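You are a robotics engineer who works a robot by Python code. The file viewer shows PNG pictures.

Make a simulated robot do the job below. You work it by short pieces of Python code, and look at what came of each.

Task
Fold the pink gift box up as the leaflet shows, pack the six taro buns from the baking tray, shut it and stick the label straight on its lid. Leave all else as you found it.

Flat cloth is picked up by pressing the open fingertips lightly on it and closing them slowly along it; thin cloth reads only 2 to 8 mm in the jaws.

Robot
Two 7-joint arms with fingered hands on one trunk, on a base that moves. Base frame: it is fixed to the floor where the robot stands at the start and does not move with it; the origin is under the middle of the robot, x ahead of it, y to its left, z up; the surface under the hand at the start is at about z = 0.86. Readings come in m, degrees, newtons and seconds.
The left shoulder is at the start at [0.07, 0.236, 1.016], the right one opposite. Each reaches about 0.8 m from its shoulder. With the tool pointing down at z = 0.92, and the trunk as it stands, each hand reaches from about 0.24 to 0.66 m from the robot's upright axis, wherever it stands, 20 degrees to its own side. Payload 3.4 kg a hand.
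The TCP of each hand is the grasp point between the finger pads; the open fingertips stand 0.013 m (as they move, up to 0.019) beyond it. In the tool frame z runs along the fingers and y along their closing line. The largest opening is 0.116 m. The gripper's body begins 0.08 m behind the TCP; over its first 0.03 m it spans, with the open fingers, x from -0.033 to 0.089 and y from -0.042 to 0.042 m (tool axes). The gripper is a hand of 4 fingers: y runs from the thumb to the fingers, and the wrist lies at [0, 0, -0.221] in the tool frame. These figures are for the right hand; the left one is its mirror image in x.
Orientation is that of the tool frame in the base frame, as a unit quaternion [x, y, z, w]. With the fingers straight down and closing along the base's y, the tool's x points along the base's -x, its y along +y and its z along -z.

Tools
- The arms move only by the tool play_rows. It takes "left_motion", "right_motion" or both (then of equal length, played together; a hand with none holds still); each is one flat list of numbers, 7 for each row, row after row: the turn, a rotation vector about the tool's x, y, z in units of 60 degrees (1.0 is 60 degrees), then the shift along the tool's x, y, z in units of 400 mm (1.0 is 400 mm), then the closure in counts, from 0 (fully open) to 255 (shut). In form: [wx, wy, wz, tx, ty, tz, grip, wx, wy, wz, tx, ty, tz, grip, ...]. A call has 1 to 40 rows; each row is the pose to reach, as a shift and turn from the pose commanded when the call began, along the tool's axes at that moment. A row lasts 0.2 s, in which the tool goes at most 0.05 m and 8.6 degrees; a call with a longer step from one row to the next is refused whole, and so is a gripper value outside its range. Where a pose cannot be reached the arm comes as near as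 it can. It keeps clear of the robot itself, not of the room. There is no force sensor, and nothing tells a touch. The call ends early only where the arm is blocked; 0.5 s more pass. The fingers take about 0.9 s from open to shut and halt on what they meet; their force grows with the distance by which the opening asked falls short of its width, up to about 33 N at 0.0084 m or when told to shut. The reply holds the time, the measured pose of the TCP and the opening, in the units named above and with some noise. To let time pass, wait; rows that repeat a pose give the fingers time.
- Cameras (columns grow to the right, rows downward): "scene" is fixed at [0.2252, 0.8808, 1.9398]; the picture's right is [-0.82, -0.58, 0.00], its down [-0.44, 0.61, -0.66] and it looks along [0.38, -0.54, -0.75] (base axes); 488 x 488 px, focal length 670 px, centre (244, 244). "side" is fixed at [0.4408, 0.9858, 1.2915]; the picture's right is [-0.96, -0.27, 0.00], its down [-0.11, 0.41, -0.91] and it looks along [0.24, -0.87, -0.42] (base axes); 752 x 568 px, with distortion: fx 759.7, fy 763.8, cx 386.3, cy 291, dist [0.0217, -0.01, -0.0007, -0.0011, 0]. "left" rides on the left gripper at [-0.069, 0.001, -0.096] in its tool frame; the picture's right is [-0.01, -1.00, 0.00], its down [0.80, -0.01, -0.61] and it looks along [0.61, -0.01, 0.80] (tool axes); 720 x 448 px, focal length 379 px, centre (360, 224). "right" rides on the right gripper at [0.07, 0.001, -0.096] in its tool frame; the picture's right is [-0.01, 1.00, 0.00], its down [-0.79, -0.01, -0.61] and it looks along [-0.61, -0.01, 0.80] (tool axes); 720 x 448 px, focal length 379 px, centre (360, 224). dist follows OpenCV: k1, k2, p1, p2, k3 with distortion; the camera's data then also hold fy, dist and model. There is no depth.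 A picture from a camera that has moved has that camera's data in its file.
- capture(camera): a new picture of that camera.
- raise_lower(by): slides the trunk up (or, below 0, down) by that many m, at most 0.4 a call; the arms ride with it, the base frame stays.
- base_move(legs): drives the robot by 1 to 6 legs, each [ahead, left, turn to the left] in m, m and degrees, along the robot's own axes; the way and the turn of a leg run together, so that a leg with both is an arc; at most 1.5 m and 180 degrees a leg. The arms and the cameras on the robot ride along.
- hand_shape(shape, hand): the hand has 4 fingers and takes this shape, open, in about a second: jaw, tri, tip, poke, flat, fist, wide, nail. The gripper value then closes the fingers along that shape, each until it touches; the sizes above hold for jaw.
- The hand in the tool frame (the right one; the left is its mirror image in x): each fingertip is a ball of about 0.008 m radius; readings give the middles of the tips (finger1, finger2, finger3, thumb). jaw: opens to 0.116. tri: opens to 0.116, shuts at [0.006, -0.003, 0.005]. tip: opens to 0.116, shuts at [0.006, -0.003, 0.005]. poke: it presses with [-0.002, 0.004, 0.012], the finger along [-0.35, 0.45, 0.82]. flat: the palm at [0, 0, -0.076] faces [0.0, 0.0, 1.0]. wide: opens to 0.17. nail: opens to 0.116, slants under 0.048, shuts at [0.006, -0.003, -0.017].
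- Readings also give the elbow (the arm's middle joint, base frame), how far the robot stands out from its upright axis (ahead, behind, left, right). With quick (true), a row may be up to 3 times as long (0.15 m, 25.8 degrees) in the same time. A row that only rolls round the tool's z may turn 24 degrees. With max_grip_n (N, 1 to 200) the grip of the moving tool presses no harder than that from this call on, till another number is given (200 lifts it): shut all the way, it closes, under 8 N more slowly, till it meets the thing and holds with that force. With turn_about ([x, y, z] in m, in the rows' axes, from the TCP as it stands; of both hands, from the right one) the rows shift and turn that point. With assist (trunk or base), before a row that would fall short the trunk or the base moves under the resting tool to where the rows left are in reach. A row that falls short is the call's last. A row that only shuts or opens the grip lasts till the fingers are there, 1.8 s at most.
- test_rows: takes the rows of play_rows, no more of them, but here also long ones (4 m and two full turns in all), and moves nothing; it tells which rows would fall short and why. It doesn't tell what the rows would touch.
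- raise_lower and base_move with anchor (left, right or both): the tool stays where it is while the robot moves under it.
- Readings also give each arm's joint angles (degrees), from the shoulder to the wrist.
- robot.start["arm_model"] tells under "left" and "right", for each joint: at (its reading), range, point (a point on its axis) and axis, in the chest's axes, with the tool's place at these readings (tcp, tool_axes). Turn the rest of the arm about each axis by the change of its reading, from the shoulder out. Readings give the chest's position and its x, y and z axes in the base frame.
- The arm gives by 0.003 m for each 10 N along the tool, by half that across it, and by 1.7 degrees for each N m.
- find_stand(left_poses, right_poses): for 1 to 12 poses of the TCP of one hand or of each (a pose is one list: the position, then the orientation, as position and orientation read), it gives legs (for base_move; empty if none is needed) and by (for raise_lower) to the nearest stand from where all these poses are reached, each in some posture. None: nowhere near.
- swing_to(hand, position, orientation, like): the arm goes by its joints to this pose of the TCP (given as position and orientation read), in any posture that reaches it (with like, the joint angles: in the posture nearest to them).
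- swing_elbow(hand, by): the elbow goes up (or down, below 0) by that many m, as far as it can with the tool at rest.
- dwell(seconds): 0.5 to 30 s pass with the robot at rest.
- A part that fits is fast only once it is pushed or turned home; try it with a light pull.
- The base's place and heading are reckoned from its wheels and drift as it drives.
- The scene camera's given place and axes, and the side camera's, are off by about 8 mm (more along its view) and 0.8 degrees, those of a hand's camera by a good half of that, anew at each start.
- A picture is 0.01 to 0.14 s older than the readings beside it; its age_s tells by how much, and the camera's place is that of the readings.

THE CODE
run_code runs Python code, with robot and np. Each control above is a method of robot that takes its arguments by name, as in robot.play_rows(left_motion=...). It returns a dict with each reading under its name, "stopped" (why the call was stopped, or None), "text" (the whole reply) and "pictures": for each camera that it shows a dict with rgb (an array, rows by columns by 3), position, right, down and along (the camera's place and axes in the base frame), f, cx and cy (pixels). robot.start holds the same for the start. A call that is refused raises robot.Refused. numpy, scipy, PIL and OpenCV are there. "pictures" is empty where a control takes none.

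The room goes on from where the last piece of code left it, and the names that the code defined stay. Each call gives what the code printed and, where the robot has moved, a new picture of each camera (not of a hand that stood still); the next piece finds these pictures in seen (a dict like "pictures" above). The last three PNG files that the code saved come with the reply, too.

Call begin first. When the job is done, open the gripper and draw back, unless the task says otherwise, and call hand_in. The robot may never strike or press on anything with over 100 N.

Request:
begin()

```text
The code runs in /workdir/runs/start0.
time_s: 0.0
left_position: [0.3668, 0.4012, 1.0283]
left_orientation: [0.0, 1.0, 0.001, 0.0]
left_finger_gap: 0.1156
left_shape: jaw
left_fingertips: [[-0.0187, 0.0659, 0.0054], [0.0188, 0.0663, 0.0064], [0.0192, -0.0654, 0.0052], [-0.0189, -0.0662, 0.0047]]
left_joint angles: [1.6, 113.9, 25.3, 101.6, 120.4, -109.0, 111.9]
left_elbow: [0.0893, 0.484, 1.1397]
right_position: [0.5026, 0.0144, 1.0914]
right_orientation: [0.0, 1.0, 0.0, 0.0]
right_finger_gap: 0.1163
right_shape: jaw
right_fingertips: [[0.0187, 0.0657, 0.0045], [-0.0197, 0.0662, 0.0049], [-0.02, -0.066, 0.0046], [0.0191, -0.0656, 0.0052]]
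right_joint angles: [128.5, -16.5, -110.9, 18.3, -47.7, 115.1, 127.5]
right_elbow: [0.2761, -0.133, 1.1654]
trunk travel left (down, up): [-0.523, 0.417]
robot x, y, heading: [0.0006, -0.0026, 0.1]
stands out: [0.553, 0.263, 0.555, 0.3]
chest position: [0.0028, 0.0012, 1.015]
chest axes: [[1.0, 0.0, -0.0023], [0.0, 1.0, -0.0018], [0.0023, 0.0018, 1.0]]
at 0 s; pictures: scene, right, left, side
```

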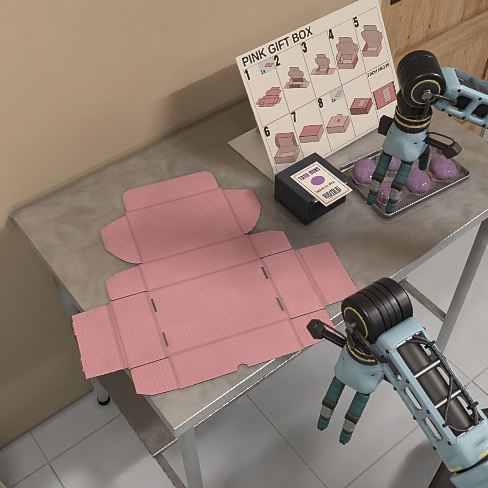

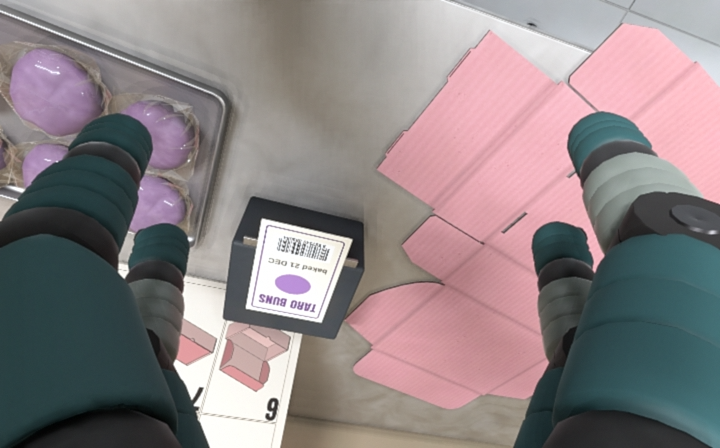

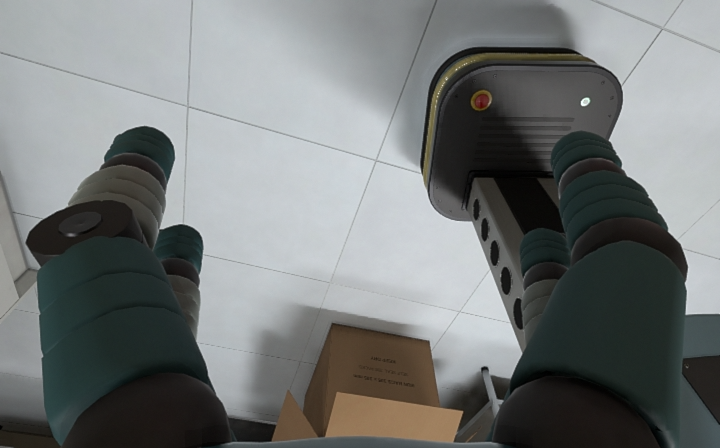

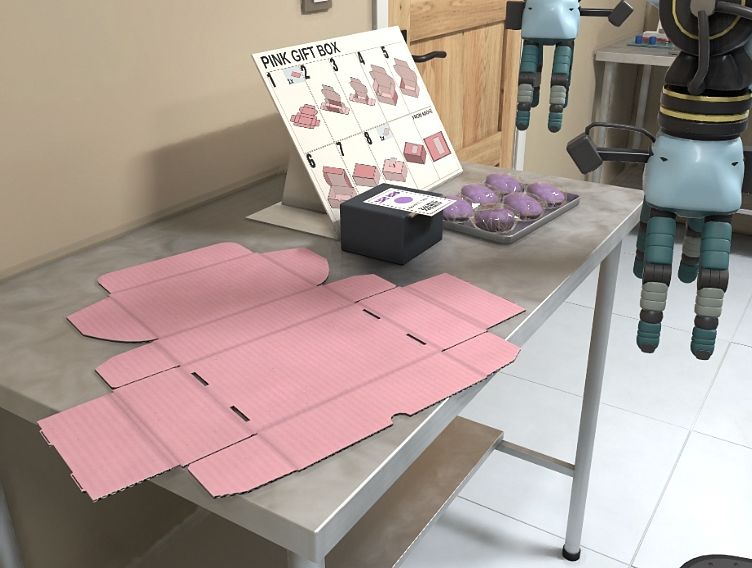

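```python
import numpy as np, cv2, os
from PIL import Image
print(os.getcwd())
print(robot.start.keys())
for k,v in robot.start['pictures'].items():
    print(k, {a:(b if a!='rgb' else b.shape) for a,b in v.items()})
print(robot.start['arm_model'])
print([a for a in dir(robot) if not a.startswith('_')])
def crop(img,x0,y0,x1,y1,s,name):
    im=Image.fromarray(img[y0:y1,x0:x1]).resize((int((x1-x0)*s),int((y1-y0)*s)),Image.BICUBIC); im.save(name)
P=robot.start['pictures']
crop(P['side']['rgb'],240,20,480,240,4,'a.png')
crop(P['scene']['rgb'],225,0,410,185,5,'b.png')
```

```text
/workdir/runs/start0
dict_keys(['stopped', 'text', 'time_s', 'left_position', 'left_orientation', 'left_finger_gap', 'left_shape', 'left_fingertips', 'left_joint angles', 'left_elbow', 'right_position', 'right_orientation', 'right_finger_gap', 'right_shape', 'right_fingertips', 'right_joint angles', 'right_elbow', 'trunk travel left (down, up)', 'robot x, y, heading', 'stands out', 'chest position', 'chest axes', 'pictures', 'arm_model'])
scene {'position': array([0.2252, 0.8808, 1.9398]), 'right': array([-0.8154, -0.579 ,  0.    ]), 'down': array([-0.4353,  0.6131, -0.6593]), 'along': array([ 0.3817, -0.5375, -0.7519]), 'f': 670.4, 'cx': 244.0, 'cy': 244.0, 'age_s': 0.05, 'rgb': (488, 488, 3)}
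right {'position': array([0.4335, 0.0162, 1.1871]), 'right': array([ 1.e-02,  1.e+00, -4.e-04]), 'down': array([ 0.7953, -0.0077,  0.606 ]), 'along': array([ 0.606 , -0.0065, -0.7954]), 'f': 379.2, 'cx': 360.0, 'cy': 224.0, 'age_s': 0.023, 'rgb': (448, 720, 3)}
left {'position': array([0.4345, 0.4011, 1.123 ]), 'right': array([ 0.0084, -1.    ,  0.0011]), 'down': array([-0.7937, -0.006 ,  0.6083]), 'along': array([-0.6083, -0.006 , -0.7937]), 'f': 379.2, 'cx': 360.0, 'cy': 224.0, 'age_s': 0.038, 'rgb': (448, 720, 3)}
side {'position': array([0.4408, 0.9858, 1.2915]), 'right': array([-0.9633, -0.2686,  0.    ]), 'down': array([-0.113 ,  0.4054, -0.9071]), 'along': array([ 0.2436, -0.8738, -0.4208]), 'f': 759.7, 'cx': 386.3, 'cy': 291.0, 'fy': 763.8, 'dist': array([ 0.0217, -0.01  , -0.0007, -0.0011,  0.    ]), 'model': 'radial', 'age_s': 0.07, 'rgb': (568, 752, 3)}
{'left': {'at': [1.61, 113.87, 25.3, 101.61, 120.41, -108.98, 111.92], 'range': [[-66.0, 170.0], [-23.0, 147.0], [-147.0, 147.0], [2.0, 144.0], [-164.0, 164.0], [-115.0, 115.0], [-172.0, 172.0]], 'point': [[0.0676, 0.1674, 0.0005], [0.0676, 0.2343, 0.0007], [0.0666, 0.3092, 0.034], [0.0899, 0.4792, 0.1237], [0.1797, 0.4695, 0.1693], [0.3605, 0.3964, 0.2369], [0.3607, 0.3966, 0.1819]], 'axis': [[0.0, -1.0, -0.0018], [0.9995, -0.0001, 0.0304], [0.0123, -0.9137, -0.4061], [0.4522, 0.3673, -0.8128], [-0.876, 0.3541, -0.3274], [-0.3734, -0.9277, -0.0042], [-0.0037, -0.003, 1.0]], 'slides': [False, False, False, False, False, False, False], 'tcp': [0.3614, 0.3971, 0.0155], 'tool_axes': [[-1.0, 0.0, -0.0037], [0.0, 1.0, 0.003], [0.0037, 0.003, -1.0]]}, 'right': {'at': [128.48, -16.45, -110.86, 18.33, -47.71, 115.13, 127.5], 'range': [[-66.0, 170.0], [-23.0, 147.0], [-147.0, 147.0], [2.0, 144.0], [-164.0, 164.0], [-115.0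, 115.0], [-172.0, 172.0]], 'point': [[0.0676, -0.171, -0.0001], [0.0676, -0.2379, -0.0002], [0.1291, -0.2148, 0.049], [0.2731, -0.135, 0.151], [0.349, -0.1035, 0.2101], [0.4968, 0.01, 0.2988], [0.497, 0.0102, 0.2438]], 'axis': [[0.0, -1.0, -0.0018], [0.624, 0.0014, -0.7814], [0.7494, 0.2822, 0.599], [-0.6619, 0.3403, 0.6679], [0.7162, 0.5499, 0.4297], [-0.6089, 0.7933, -0.0002], [0.0045, 0.0031, -1.0]], 'slides': [False, False, False, False, False, False, False], 'tcp': [0.4978, 0.0107, 0.0774], 'tool_axes': [[-1.0, -0.0001, -0.0045], [-0.0002, 1.0, 0.0031], [0.0045, 0.0031, -1.0]]}}
['Refused', 'start']
at 0 s; pictures: a.png, b.png
```

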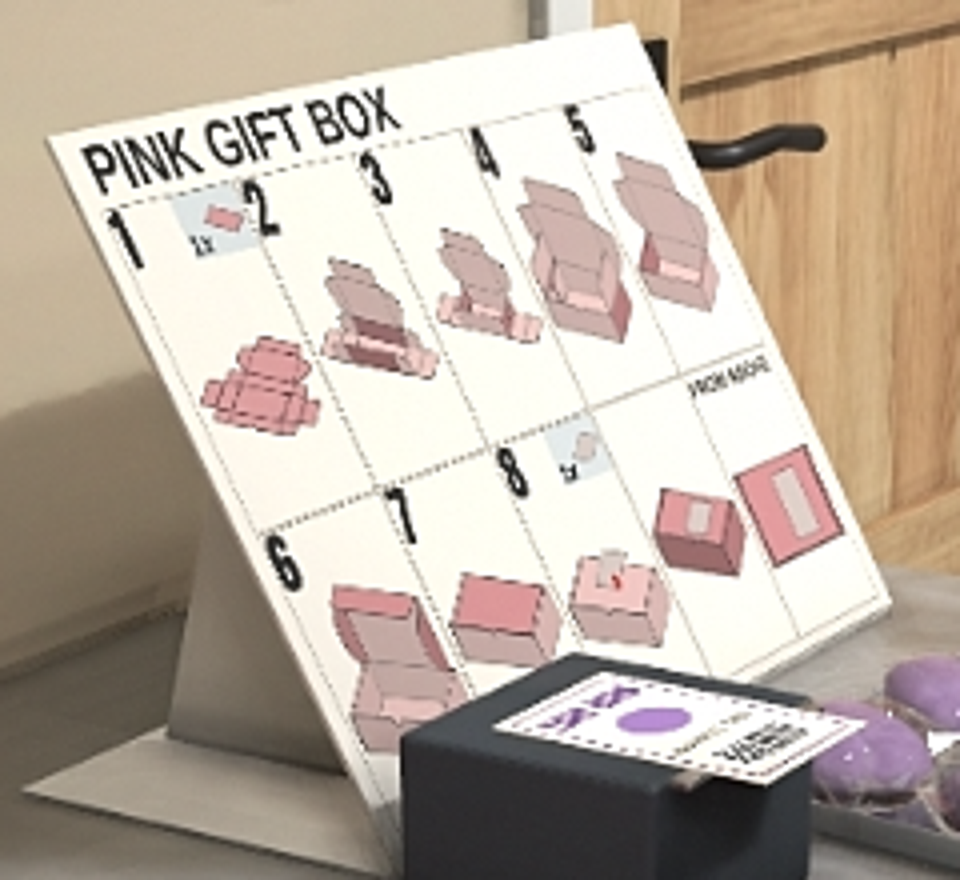

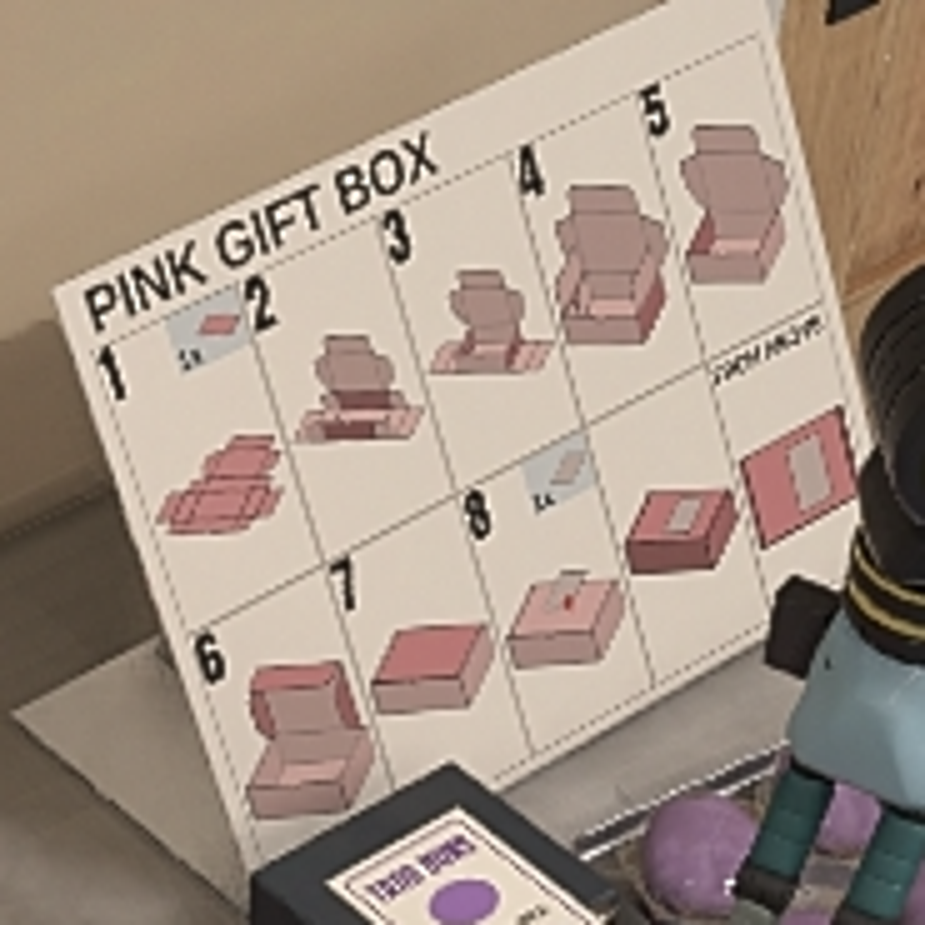

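```python
lib = r'''
import numpy as np, cv2, os, time
from PIL import Image, ImageDraw
from scipy.spatial.transform import Rotation as Rot, Slerp
def crop(img,x0,y0,x1,y1,s,name):
    im=Image.fromarray(img[y0:y1,x0:x1]).resize((int((x1-x0)*s),int((y1-y0)*s)),Image.BICUBIC); im.save(name)
def camR(c):
    M=np.array([c['right'],c['down'],c['along']],float).T
    u,s,vt=np.linalg.svd(M); return u@vt
def proj(c,P):
    P=np.asarray(P,float); q=(P-c['position'])@camR(c)
    x=q[...,0]/q[...,2]; y=q[...,1]/q[...,2]
    if 'dist' in c and c['dist'] is not None:
        k1,k2,p1,p2,k3=c['dist']; r2=x*x+y*y; f=1+k1*r2+k2*r2*r2+k3*r2**3
        x,y=x*f+2*p1*x*y+p2*(r2+2*x*x), y*f+p1*(r2+2*y*y)+2*p2*x*y
    return np.stack([c['cx']+c['f']*x, c['cy']+c.get('fy',c['f'])*y],-1)
def ray(c,u,v):
    x=(u-c['cx'])/c['f']; y=(v-c['cy'])/c.get('fy',c['f'])
    if 'dist' in c and c['dist'] is not None:
        p=cv2.undistortPoints(np.array([[[x,y]]],float),np.eye(3),np.array(c['dist'],float)); x,y=p[0,0]
    d=camR(c)@np.array([x,y,1.]); return np.array(c['position'],float),d/np.linalg.norm(d)
def onz(c,u,v,z):
    o,d=ray(c,u,v); return o+d*(z-o[2])/d[2]
def tri(obs):
    A=np.zeros((3,3));b=np.zeros(3);R=[]
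    for c,u,v in obs:
        o,d=ray(c,u,v);M=np.eye(3)-np.outer(d,d);A+=M;b+=M@o;R.append((o,M))
    p=np.linalg.solve(A,b); return p,[float(np.linalg.norm(M@(p-o))) for o,M in R]
def ortho(c,x0,x1,y0,y1,z,res=0.001,T=None):
    # picture up = +x, picture left = +y
    xs=np.arange(x1,x0,-res); ys=np.arange(y1,y0,-res)
    X,Y=np.meshgrid(xs,ys,indexing='ij'); P=np.stack([X,Y,np.full_like(X,z)],-1)
    if T is not None: P=P@T[:3,:3].T+T[:3,3]
    uv=proj(c,P).astype(np.float32)
    q=(P-c['position'])@camR(c); uv[q[...,2]<=0]=-10
    return cv2.remap(c['rgb'],uv[...,0]-0.5,uv[...,1]-0.5,cv2.INTER_CUBIC)
def grid(img,x0,x1,y0,y1,res,step=0.1):
    im=Image.fromarray(img); d=ImageDraw.Draw(im)
    for x in np.arange(np.ceil(x0/step)*step,x1,step):
        r=(x1-x)/res; d.line([(0,r),(im.width,r)],fill=(0,255,255),width=1); d.text((2,r),'x%.2f'%x,fill=(0,0,255))
    for y in np.arange(np.ceil(y0/step)*step,y1,step):
        cc=(y1-y)/res; d.line([(cc,0),(cc,im.height)],fill=(0,255,255),width=1); d.text((cc+2,2),'y%.2f'%y,fill=(0,0,255))
    return im
'''
open('lib.py','w').write(lib); exec(lib)
P0=robot.start['pictures']
for n in ['scene','side','right']:
    grid(ortho(P0[n],0.2,1.3,-0.55,0.85,0.86,0.0013),0.2,1.3,-0.55,0.85,0.0013).save(n+'_o.png')
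```

```text
at 0 s; pictures: scene_o.png, side_o.png, right_o.png
```

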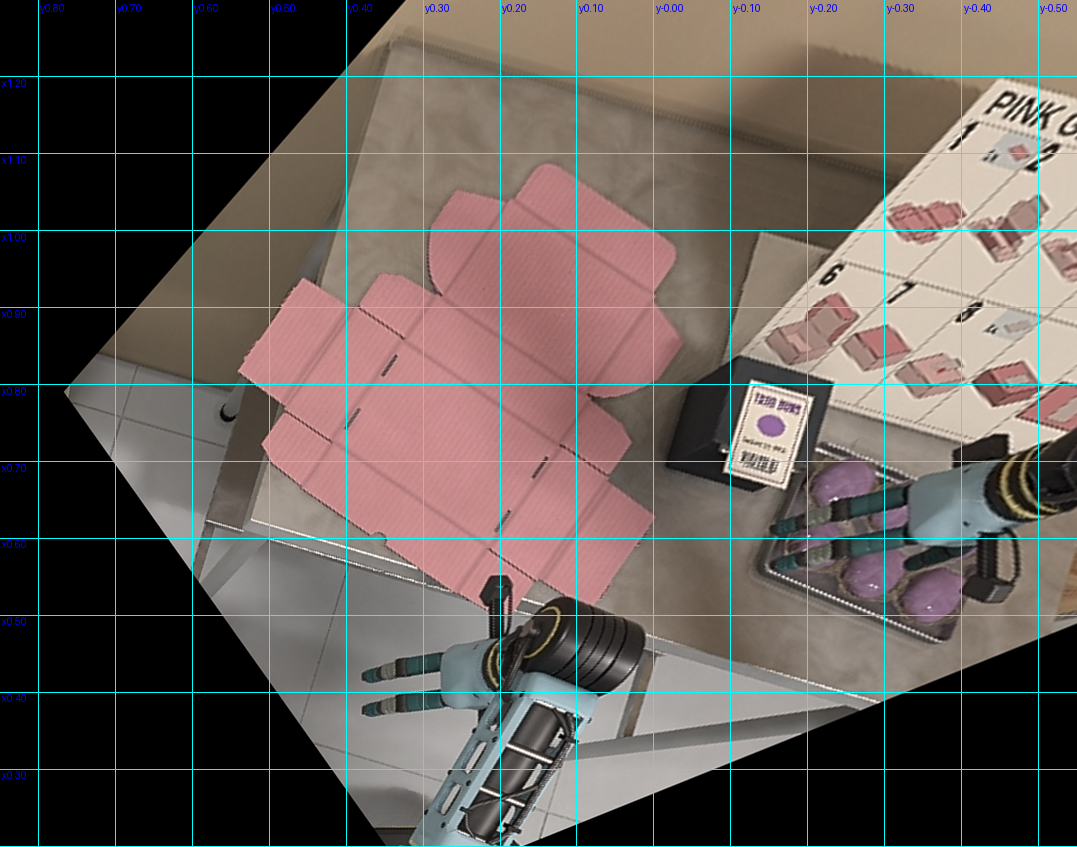

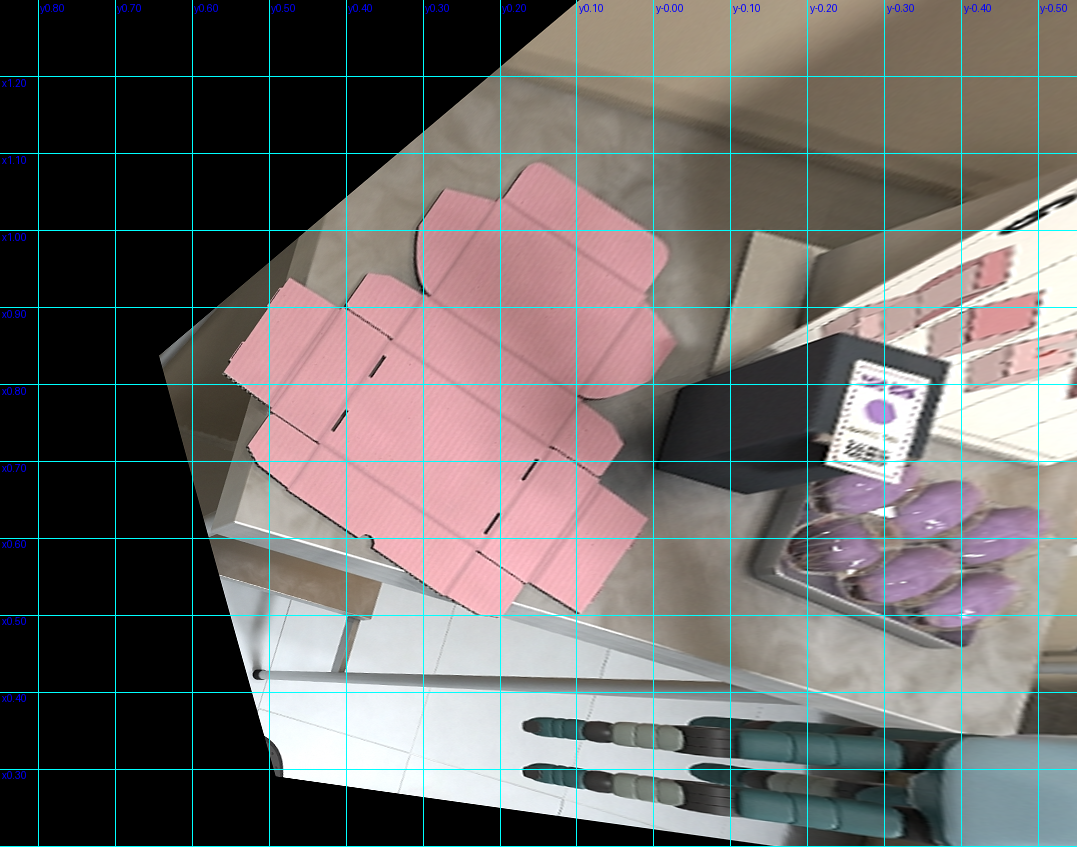

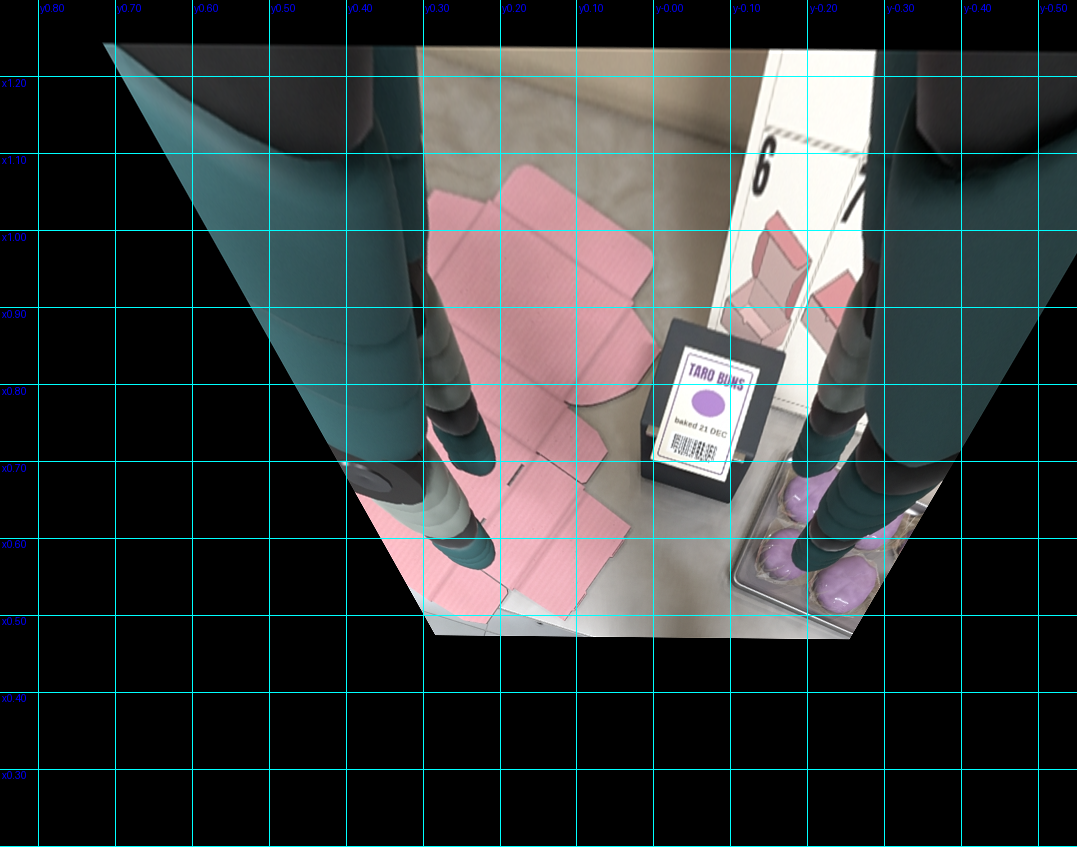

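```python
S,D=P0['scene'],P0['side']
print('TL',tri([(S,236,57),(D,252,54)]))
print('TR',tri([(S,377,-7),(D,398,26)]))
print('label c',tri([(S,318,181),(D,403,200),(P0['right'],293,284)]))
lib2=r'''
class St: pass
st=St(); st.cmd={}; st.grip={'left':0,'right':0}; st.last=None; st.log=[]
def mkT(p,R):
    T=np.eye(4); T[:3,:3]=R; T[:3,3]=p; return T
def measT(r,h): return mkT(r[h+'_position'],Rot.from_quat(r[h+'_orientation']).as_matrix())
def sync(r=None,hands=('left','right')):
    r=r or st.last
    for h in hands: st.cmd[h]=measT(r,h)
def angle(Ra,Rb): return np.degrees(np.linalg.norm(Rot.from_matrix(Ra.T@Rb).as_rotvec()))
def interp(Ta,Tb,s):
    rv=Rot.from_matrix(Ta[:3,:3].T@Tb[:3,:3]).as_rotvec()
    return mkT(Ta[:3,3]*(1-s)+Tb[:3,3]*s,Ta[:3,:3]@Rot.from_rotvec(rv*s).as_matrix())
def nsteps(Ta,Tb,v,w):
    return int(max(1,np.ceil(np.linalg.norm(Ta[:3,3]-Tb[:3,3])/v-1e-6),np.ceil(angle(Ta[:3,:3],Tb[:3,:3])/w-1e-6)))
def torows(T0,Ts,gs):
    out=[]
    for T,g in zip(Ts,gs):
        Dl=np.linalg.inv(T0)@T
        out+=list(np.degrees(Rot.from_matrix(Dl[:3,:3]).as_rotvec())/60)+list(Dl[:3,3]/0.4)+[float(g)]
    return [float(a) for a in out]
def report(r,hands=('left','right')):
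    for h in hands:
        M=measT(r,h); C=st.cmd[h]
        print(h,'p',np.round(M[:3,3],4),'err mm',np.round((M[:3,3]-C[:3,3])*1000,1),'deg %.1f'%angle(M[:3,:3],C[:3,:3]),'gap',r[h+'_finger_gap'],'q',r[h+'_joint angles'])
    if r['stopped']: print('STOPPED:',r['stopped'])
def densify(paths,v,w,grips):
    # paths: {hand:[T...]} of equal length; grips: {hand:[g...]}
    hs=list(paths); n=len(paths[hs[0]]); out={h:[] for h in hs}; og={h:[] for h in hs}
    prev={h:st.cmd[h] for h in hs}; pg={h:st.grip[h] for h in hs}
    for i in range(n):
        k=max(nsteps(prev[h],paths[h][i],v,w) for h in hs)
        for h in hs:
            g=grips[h][i] if grips.get(h) is not None else pg[h]
            for j in range(1,k+1):
                out[h].append(interp(prev[h],paths[h][i],j/k)); og[h].append(pg[h]+(g-pg[h])*j/k)
            prev[h]=paths[h][i]; pg[h]=g
    return out,og
def go(left=None,right=None,v=0.04,w=7.5,gl=None,gr=None,quiet=False,**kw):
    paths={};grips={}
    for h,p,g in (('left',left,gl),('right',right,gr)):
        if p is None: continue
        if isinstance(p,np.ndarray) and p.ndim==2: p=[p]
        paths[h]=list(p)
        if g is not None and np.isscalar(g): g=[g]*len(p)
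        grips[h]=g
    out,og=densify(paths,v,w,grips); hs=list(paths); n=len(out[hs[0]]); i=0
    while i<n:
        j=min(n,i+40)
        while j>i+1 and any(max(angle(st.cmd[h][:3,:3],T[:3,:3]) for T in out[h][i:j])>170 for h in hs): j-=1
        a={h+'_motion':torows(st.cmd[h],out[h][i:j],og[h][i:j]) for h in hs}
        r=robot.play_rows(**a,**kw); st.last=r
        for h in hs: st.cmd[h]=out[h][j-1]; st.grip[h]=og[h][j-1]
        bad=r['stopped'] or any(np.linalg.norm(measT(r,h)[:3,3]-st.cmd[h][:3,3])>0.02 for h in hs)
        if bad:
            print('!! ended at chunk',i,j,n); print(r['text'][:600]); report(r,hs); sync(r,hs); r['bad']=True; return r
        i=j
    if not quiet: report(r,hs)
    r['bad']=False
    return r
def test(left=None,right=None,v=0.05,w=8.5):
    a={}
    for h,p in (('left',left),('right',right)):
        if p is None: continue
        if isinstance(p,np.ndarray) and p.ndim==2: p=[p]
        a[h+'_motion']=torows(st.cmd[h],p,[st.grip[h]]*len(p))
    r=robot.test_rows(**a); return r['text']
def axes(z,y=None,x=None):
    z=np.array(z,float); z/=np.linalg.norm(z)
    if y is not None:
        y=np.array(y,float); y-=z*(y@z); y/=np.linalg.norm(y); x=np.cross(y,z)
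    else:
        x=np.array(x,float); x-=z*(x@z); x/=np.linalg.norm(x); y=np.cross(z,x)
    return np.array([x,y,z]).T
def pose7(T): return [float(a) for a in list(T[:3,3])+list(Rot.from_matrix(T[:3,:3]).as_quat())]
def swing(h,T,like=None):
    p=pose7(T); kw={} if like is None else {'like':[float(a) for a in like]}
    r=robot.swing_to(hand=h,position=p[:3],orientation=p[3:],**kw); st.last=r; st.cmd[h]=T.copy(); report(r,[h])
    if np.linalg.norm(measT(r,h)[:3,3]-T[:3,3])>0.005: sync(r,[h])
    return r
def cap(n):
    r=robot.capture(camera=n); return r['pictures'][n]
def Rx(a): return Rot.from_euler('x',a,degrees=True).as_matrix()
def Ry(a): return Rot.from_euler('y',a,degrees=True).as_matrix()
def Rz(a): return Rot.from_euler('z',a,degrees=True).as_matrix()
def sh(T,d):
    T=T.copy(); T[:3,3]+=d; return T
'''
open('lib2.py','w').write(lib2); exec(lib2)
st.last=robot.start; sync()
r=robot.capture(camera='right'); print(r.keys()); print(r['text'])
```

```text
TL (array([ 0.96081411, -0.12274991,  1.12746303]), [0.0018272595514669415, 0.001827259551466914])
TR (array([ 0.83879631, -0.53046536,  1.13175161]), [0.0008238022436700227, 0.0008238022436700139])
label c (array([ 0.70151855, -0.05680072,  0.94179613]), [0.011393180788794555, 0.004392419424730362, 0.01062699656339934])
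dict_keys(['stopped', 'text', 'taken', 'pictures'])
taken
at 0 s; pictures: none, as the robot has not moved
```

```python
CAM={}
for h in ('left','right'):
    c=P0[h]; T=measT(robot.start,h); CAM[h]=np.linalg.inv(T)@mkT(c['position'],camR(c)); print(h,np.round(CAM[h],4))
def lookT(h,campos,target,down):
    al=np.array(target,float)-campos; al/=np.linalg.norm(al)
    dn=np.array(down,float); dn-=al*(dn@al); dn/=np.linalg.norm(dn)
    return mkT(campos,np.array([np.cross(dn,al),dn,al]).T)@np.linalg.inv(CAM[h])
n=np.array([-0.853,0.256,0.454]); c0=np.array([0.835,-0.31,0.995])
T=lookT('right',c0+0.33*n,c0,[0,0,1]); print(np.round(T,3))
print(test(right=T))
r=robot.hand_shape(shape='wide',hand='right'); print(r['text'])
```

```text
left [[-8.400e-03  7.937e-01  6.083e-01 -6.770e-02]
 [-1.000e+00 -4.800e-03 -7.600e-03  1.000e-04]
 [-3.100e-03 -6.083e-01  7.937e-01 -9.470e-02]
 [ 0.000e+00  0.000e+00  0.000e+00  1.000e+00]]
right [[-1.000e-02 -7.954e-01 -6.060e-01  6.910e-02]
 [ 9.999e-01 -7.700e-03 -6.400e-03  1.800e-03]
 [ 5.000e-04 -6.061e-01  7.954e-01 -9.570e-02]
 [ 0.000e+00  0.000e+00  0.000e+00  1.000e+00]]
[[-0.866  0.279  0.415  0.653]
 [ 0.249  0.96  -0.124 -0.256]
 [-0.433 -0.004 -0.901  1.089]
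 [ 0.     0.     0.     1.   ]]
every row is in reach
right fingertips at the last pose, as now bent (base frame): [[0.655, -0.19, 1.075], [0.688, -0.2, 1.092], [0.651, -0.327, 1.092], [0.618, -0.317, 1.075]]
time_s: 0.9
left_position: [0.3664, 0.4011, 1.0285]
left_orientation: [0.0, 1.0, 0.0, 0.0]
left_finger_gap: 0.1156
left_shape: jaw
left_fingertips: [[-0.0187, 0.0659, 0.0054], [0.0188, 0.0663, 0.0064], [0.0192, -0.0654, 0.0052], [-0.0189, -0.0662, 0.0047]]
left_joint angles: [1.7, 113.8, 25.3, 101.6, 120.5, -109.1, 112.0]
left_elbow: [0.0893, 0.484, 1.1397]
right_position: [0.5022, 0.0143, 1.0915]
right_orientation: [0.0, 1.0, -0.001, -0.001]
right_finger_gap: 0.1694
right_shape: wide
right_fingertips: [[0.0191, 0.094, -0.0126], [-0.0191, 0.0942, -0.0127], [-0.0196, -0.0943, -0.0132], [0.0185, -0.0946, -0.0138]]
right_joint angles: [128.5, -16.4, -110.9, 18.4, -47.7, 115.2, 127.5]
right_elbow: [0.2761, -0.133, 1.1654]
trunk travel left (down, up): [-0.523, 0.417]
robot x, y, heading: [0.0006, -0.0026, 0.1]
stands out: [0.553, 0.263, 0.555, 0.3]
chest position: [0.0028, 0.0012, 1.015]
chest axes: [[1.0, 0.0, -0.0023], [0.0, 1.0, -0.0018], [0.0023, 0.0018, 1.0]]
at 1 s; pictures: scene, right, side
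```

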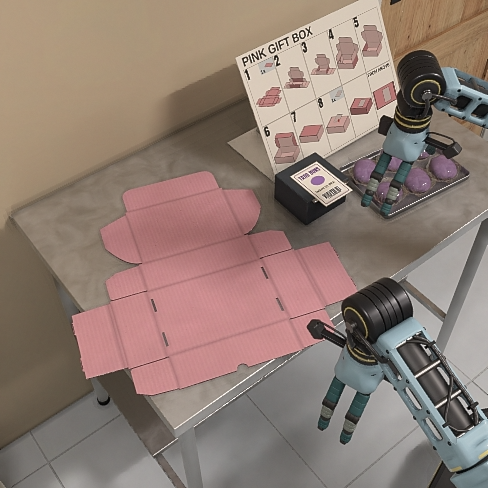

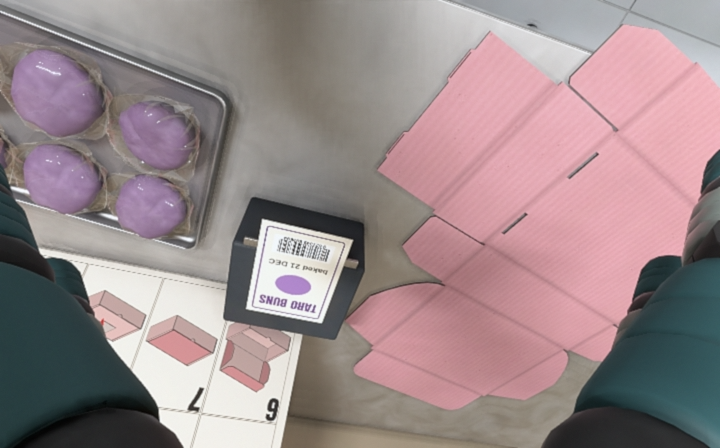

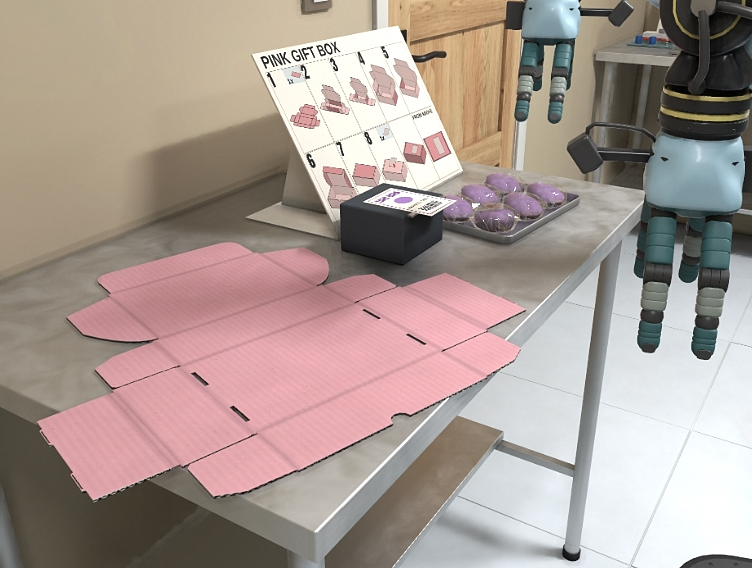

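```python
shots=[]
st.last=r
shots.append(('right',cap('right'),measT(r,'right')))
r=go(right=T)
c=cap('right'); shots.append(('right',c,measT(r,'right')))
Image.fromarray(c['rgb'][::-1,::-1]).resize((1440,896),Image.BICUBIC).save('a.png')
```

```text
right p [ 0.6512 -0.257   1.086 ] err mm [-1.4 -0.6 -2.5] deg 0.2 gap 0.1698 q [130.7, 19.1, -121.4, 43.1, -67.5, 86.5, 123.5]
at 3 s; pictures: scene, right, side, a.png
```

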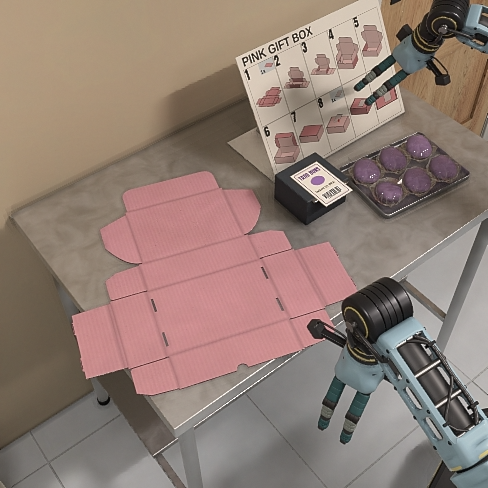

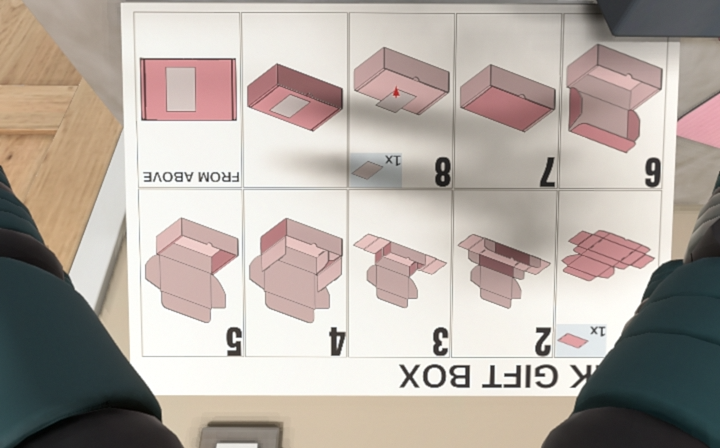

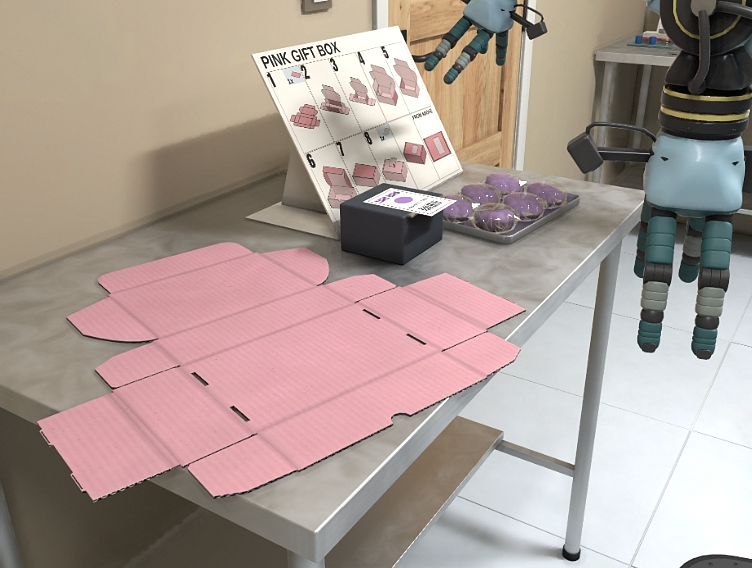

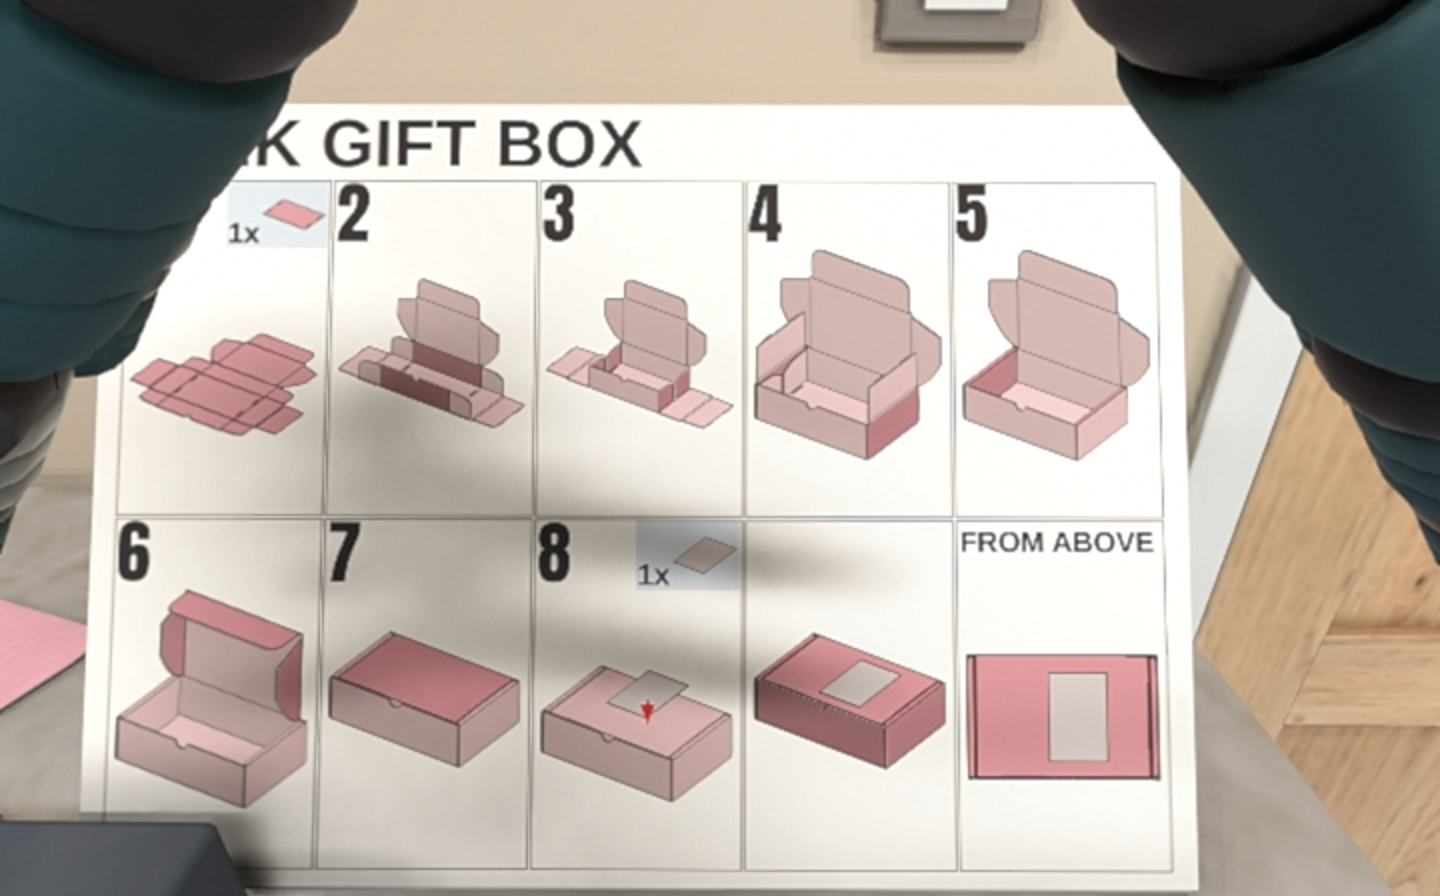

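```python
ex=np.array([-0.287,-0.958,0]); ey=np.cross(n,ex); print(ey)
c1=c0+0.10*ex-0.045*ey
T=lookT('right',c1+0.21*n,c1,[0,0,1]); print(np.round(T,3))
print(test(right=T))
print('clear', n@(T[:3,3]-c0))
```

```text
[ 0.434932 -0.130298  0.890646]
[[-0.866  0.279  0.415  0.707]
 [ 0.249  0.96  -0.124 -0.377]
 [-0.433 -0.004 -0.901  0.994]
 [ 0.     0.     0.     1.   ]]
right hand would fall short: row 1 (row 1: the arm is stretched; short by 0.007 m and 0.0 degrees; the last pose is in reach with the trunk moved by 0.05 m; with assist the robot looks for a place from which the rows are in reach)
right fingertips at the last pose, as now bent (base frame): [[0.709, -0.281, 0.997], [0.742, -0.29, 1.014], [0.689, -0.473, 1.015], [0.656, -0.463, 0.998]]
clear 0.09183514796364647
at 3 s; pictures: scene, side
```

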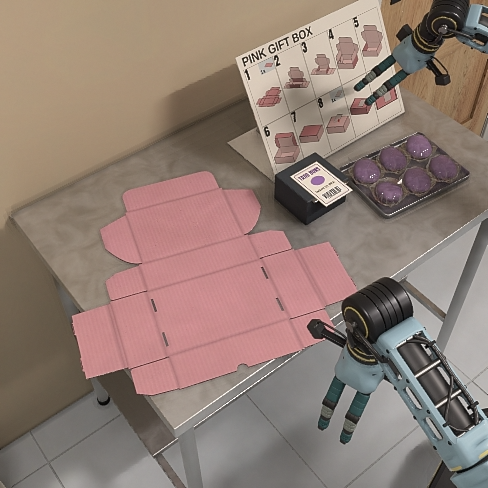

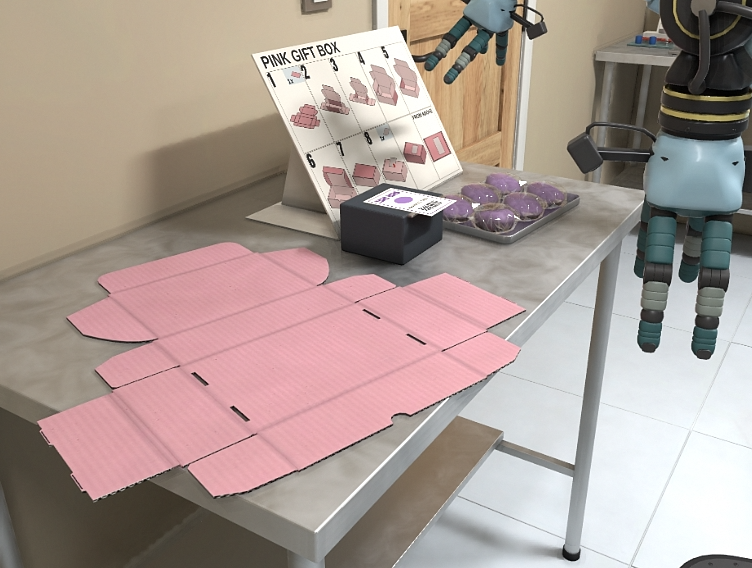

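```python
c1=c0+0.09*ex-0.035*ey
T=lookT('right',c1+0.23*n,c1,[0,0,1])
r=go(right=T)
c=cap('right'); shots.append(('right',c,measT(r,'right')))
Image.fromarray(c['rgb'][::-1,::-1]).resize((1440,896),Image.BICUBIC).save('a.png')
c1=c0-0.06*ex+0.02*ey
T=lookT('right',c1+0.23*n,c1,[0,0,1])
r=go(right=T)
c=cap('right'); shots.append(('right',c,measT(r,'right')))
Image.fromarray(c['rgb'][::-1,::-1]).resize((1440,896),Image.BICUBIC).save('b.png')
```

```text
right p [ 0.694  -0.3674  1.0111] err mm [-2.8 -3.8 -0.9] deg 0.3 gap 0.1698 q [118.2, 23.3, -121.5, 28.4, -69.0, 79.2, 107.5]
!! ended at chunk 0 4 4
time_s: 6.6
left_position: [0.3656, 0.3993, 1.0281]
left_orientation: [0.0, 1.0, 0.0, 0.0]
left_finger_gap: 0.1156
left_shape: jaw
left_fingertips: [[-0.0187, 0.0659, 0.0054], [0.0188, 0.0663, 0.0064], [0.0192, -0.0654, 0.0052], [-0.0189, -0.0662, 0.0047]]
left_joint angles: [1.9, 113.5, 25.1, 101.7, 120.3, -109.1, 111.9]
left_elbow: [0.0937, 0.4825, 1.1392]
right_position: [0.701, -0.3477, 1.0168]
right_orientation: [0.138, 0.965, -0.035, 0.219]
right_finger_gap: 0.1698
right_shape: wide
right_fingertips: [[0.0189, 0.0948, -0.014], [-0.0188, 0.0944, -0.0136], [-0.0193, -0.095, -0.0143], [0.01
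right p [ 0.701  -0.3477  1.0168] err mm [ -62.8 -120.6  -44.1] deg 0.3 gap 0.1698 q [113.6, 13.3, -121.4, 11.1, -66.3, 82.6, 101.7]
at 7 s; pictures: scene, right, side, a.png, b.png
```

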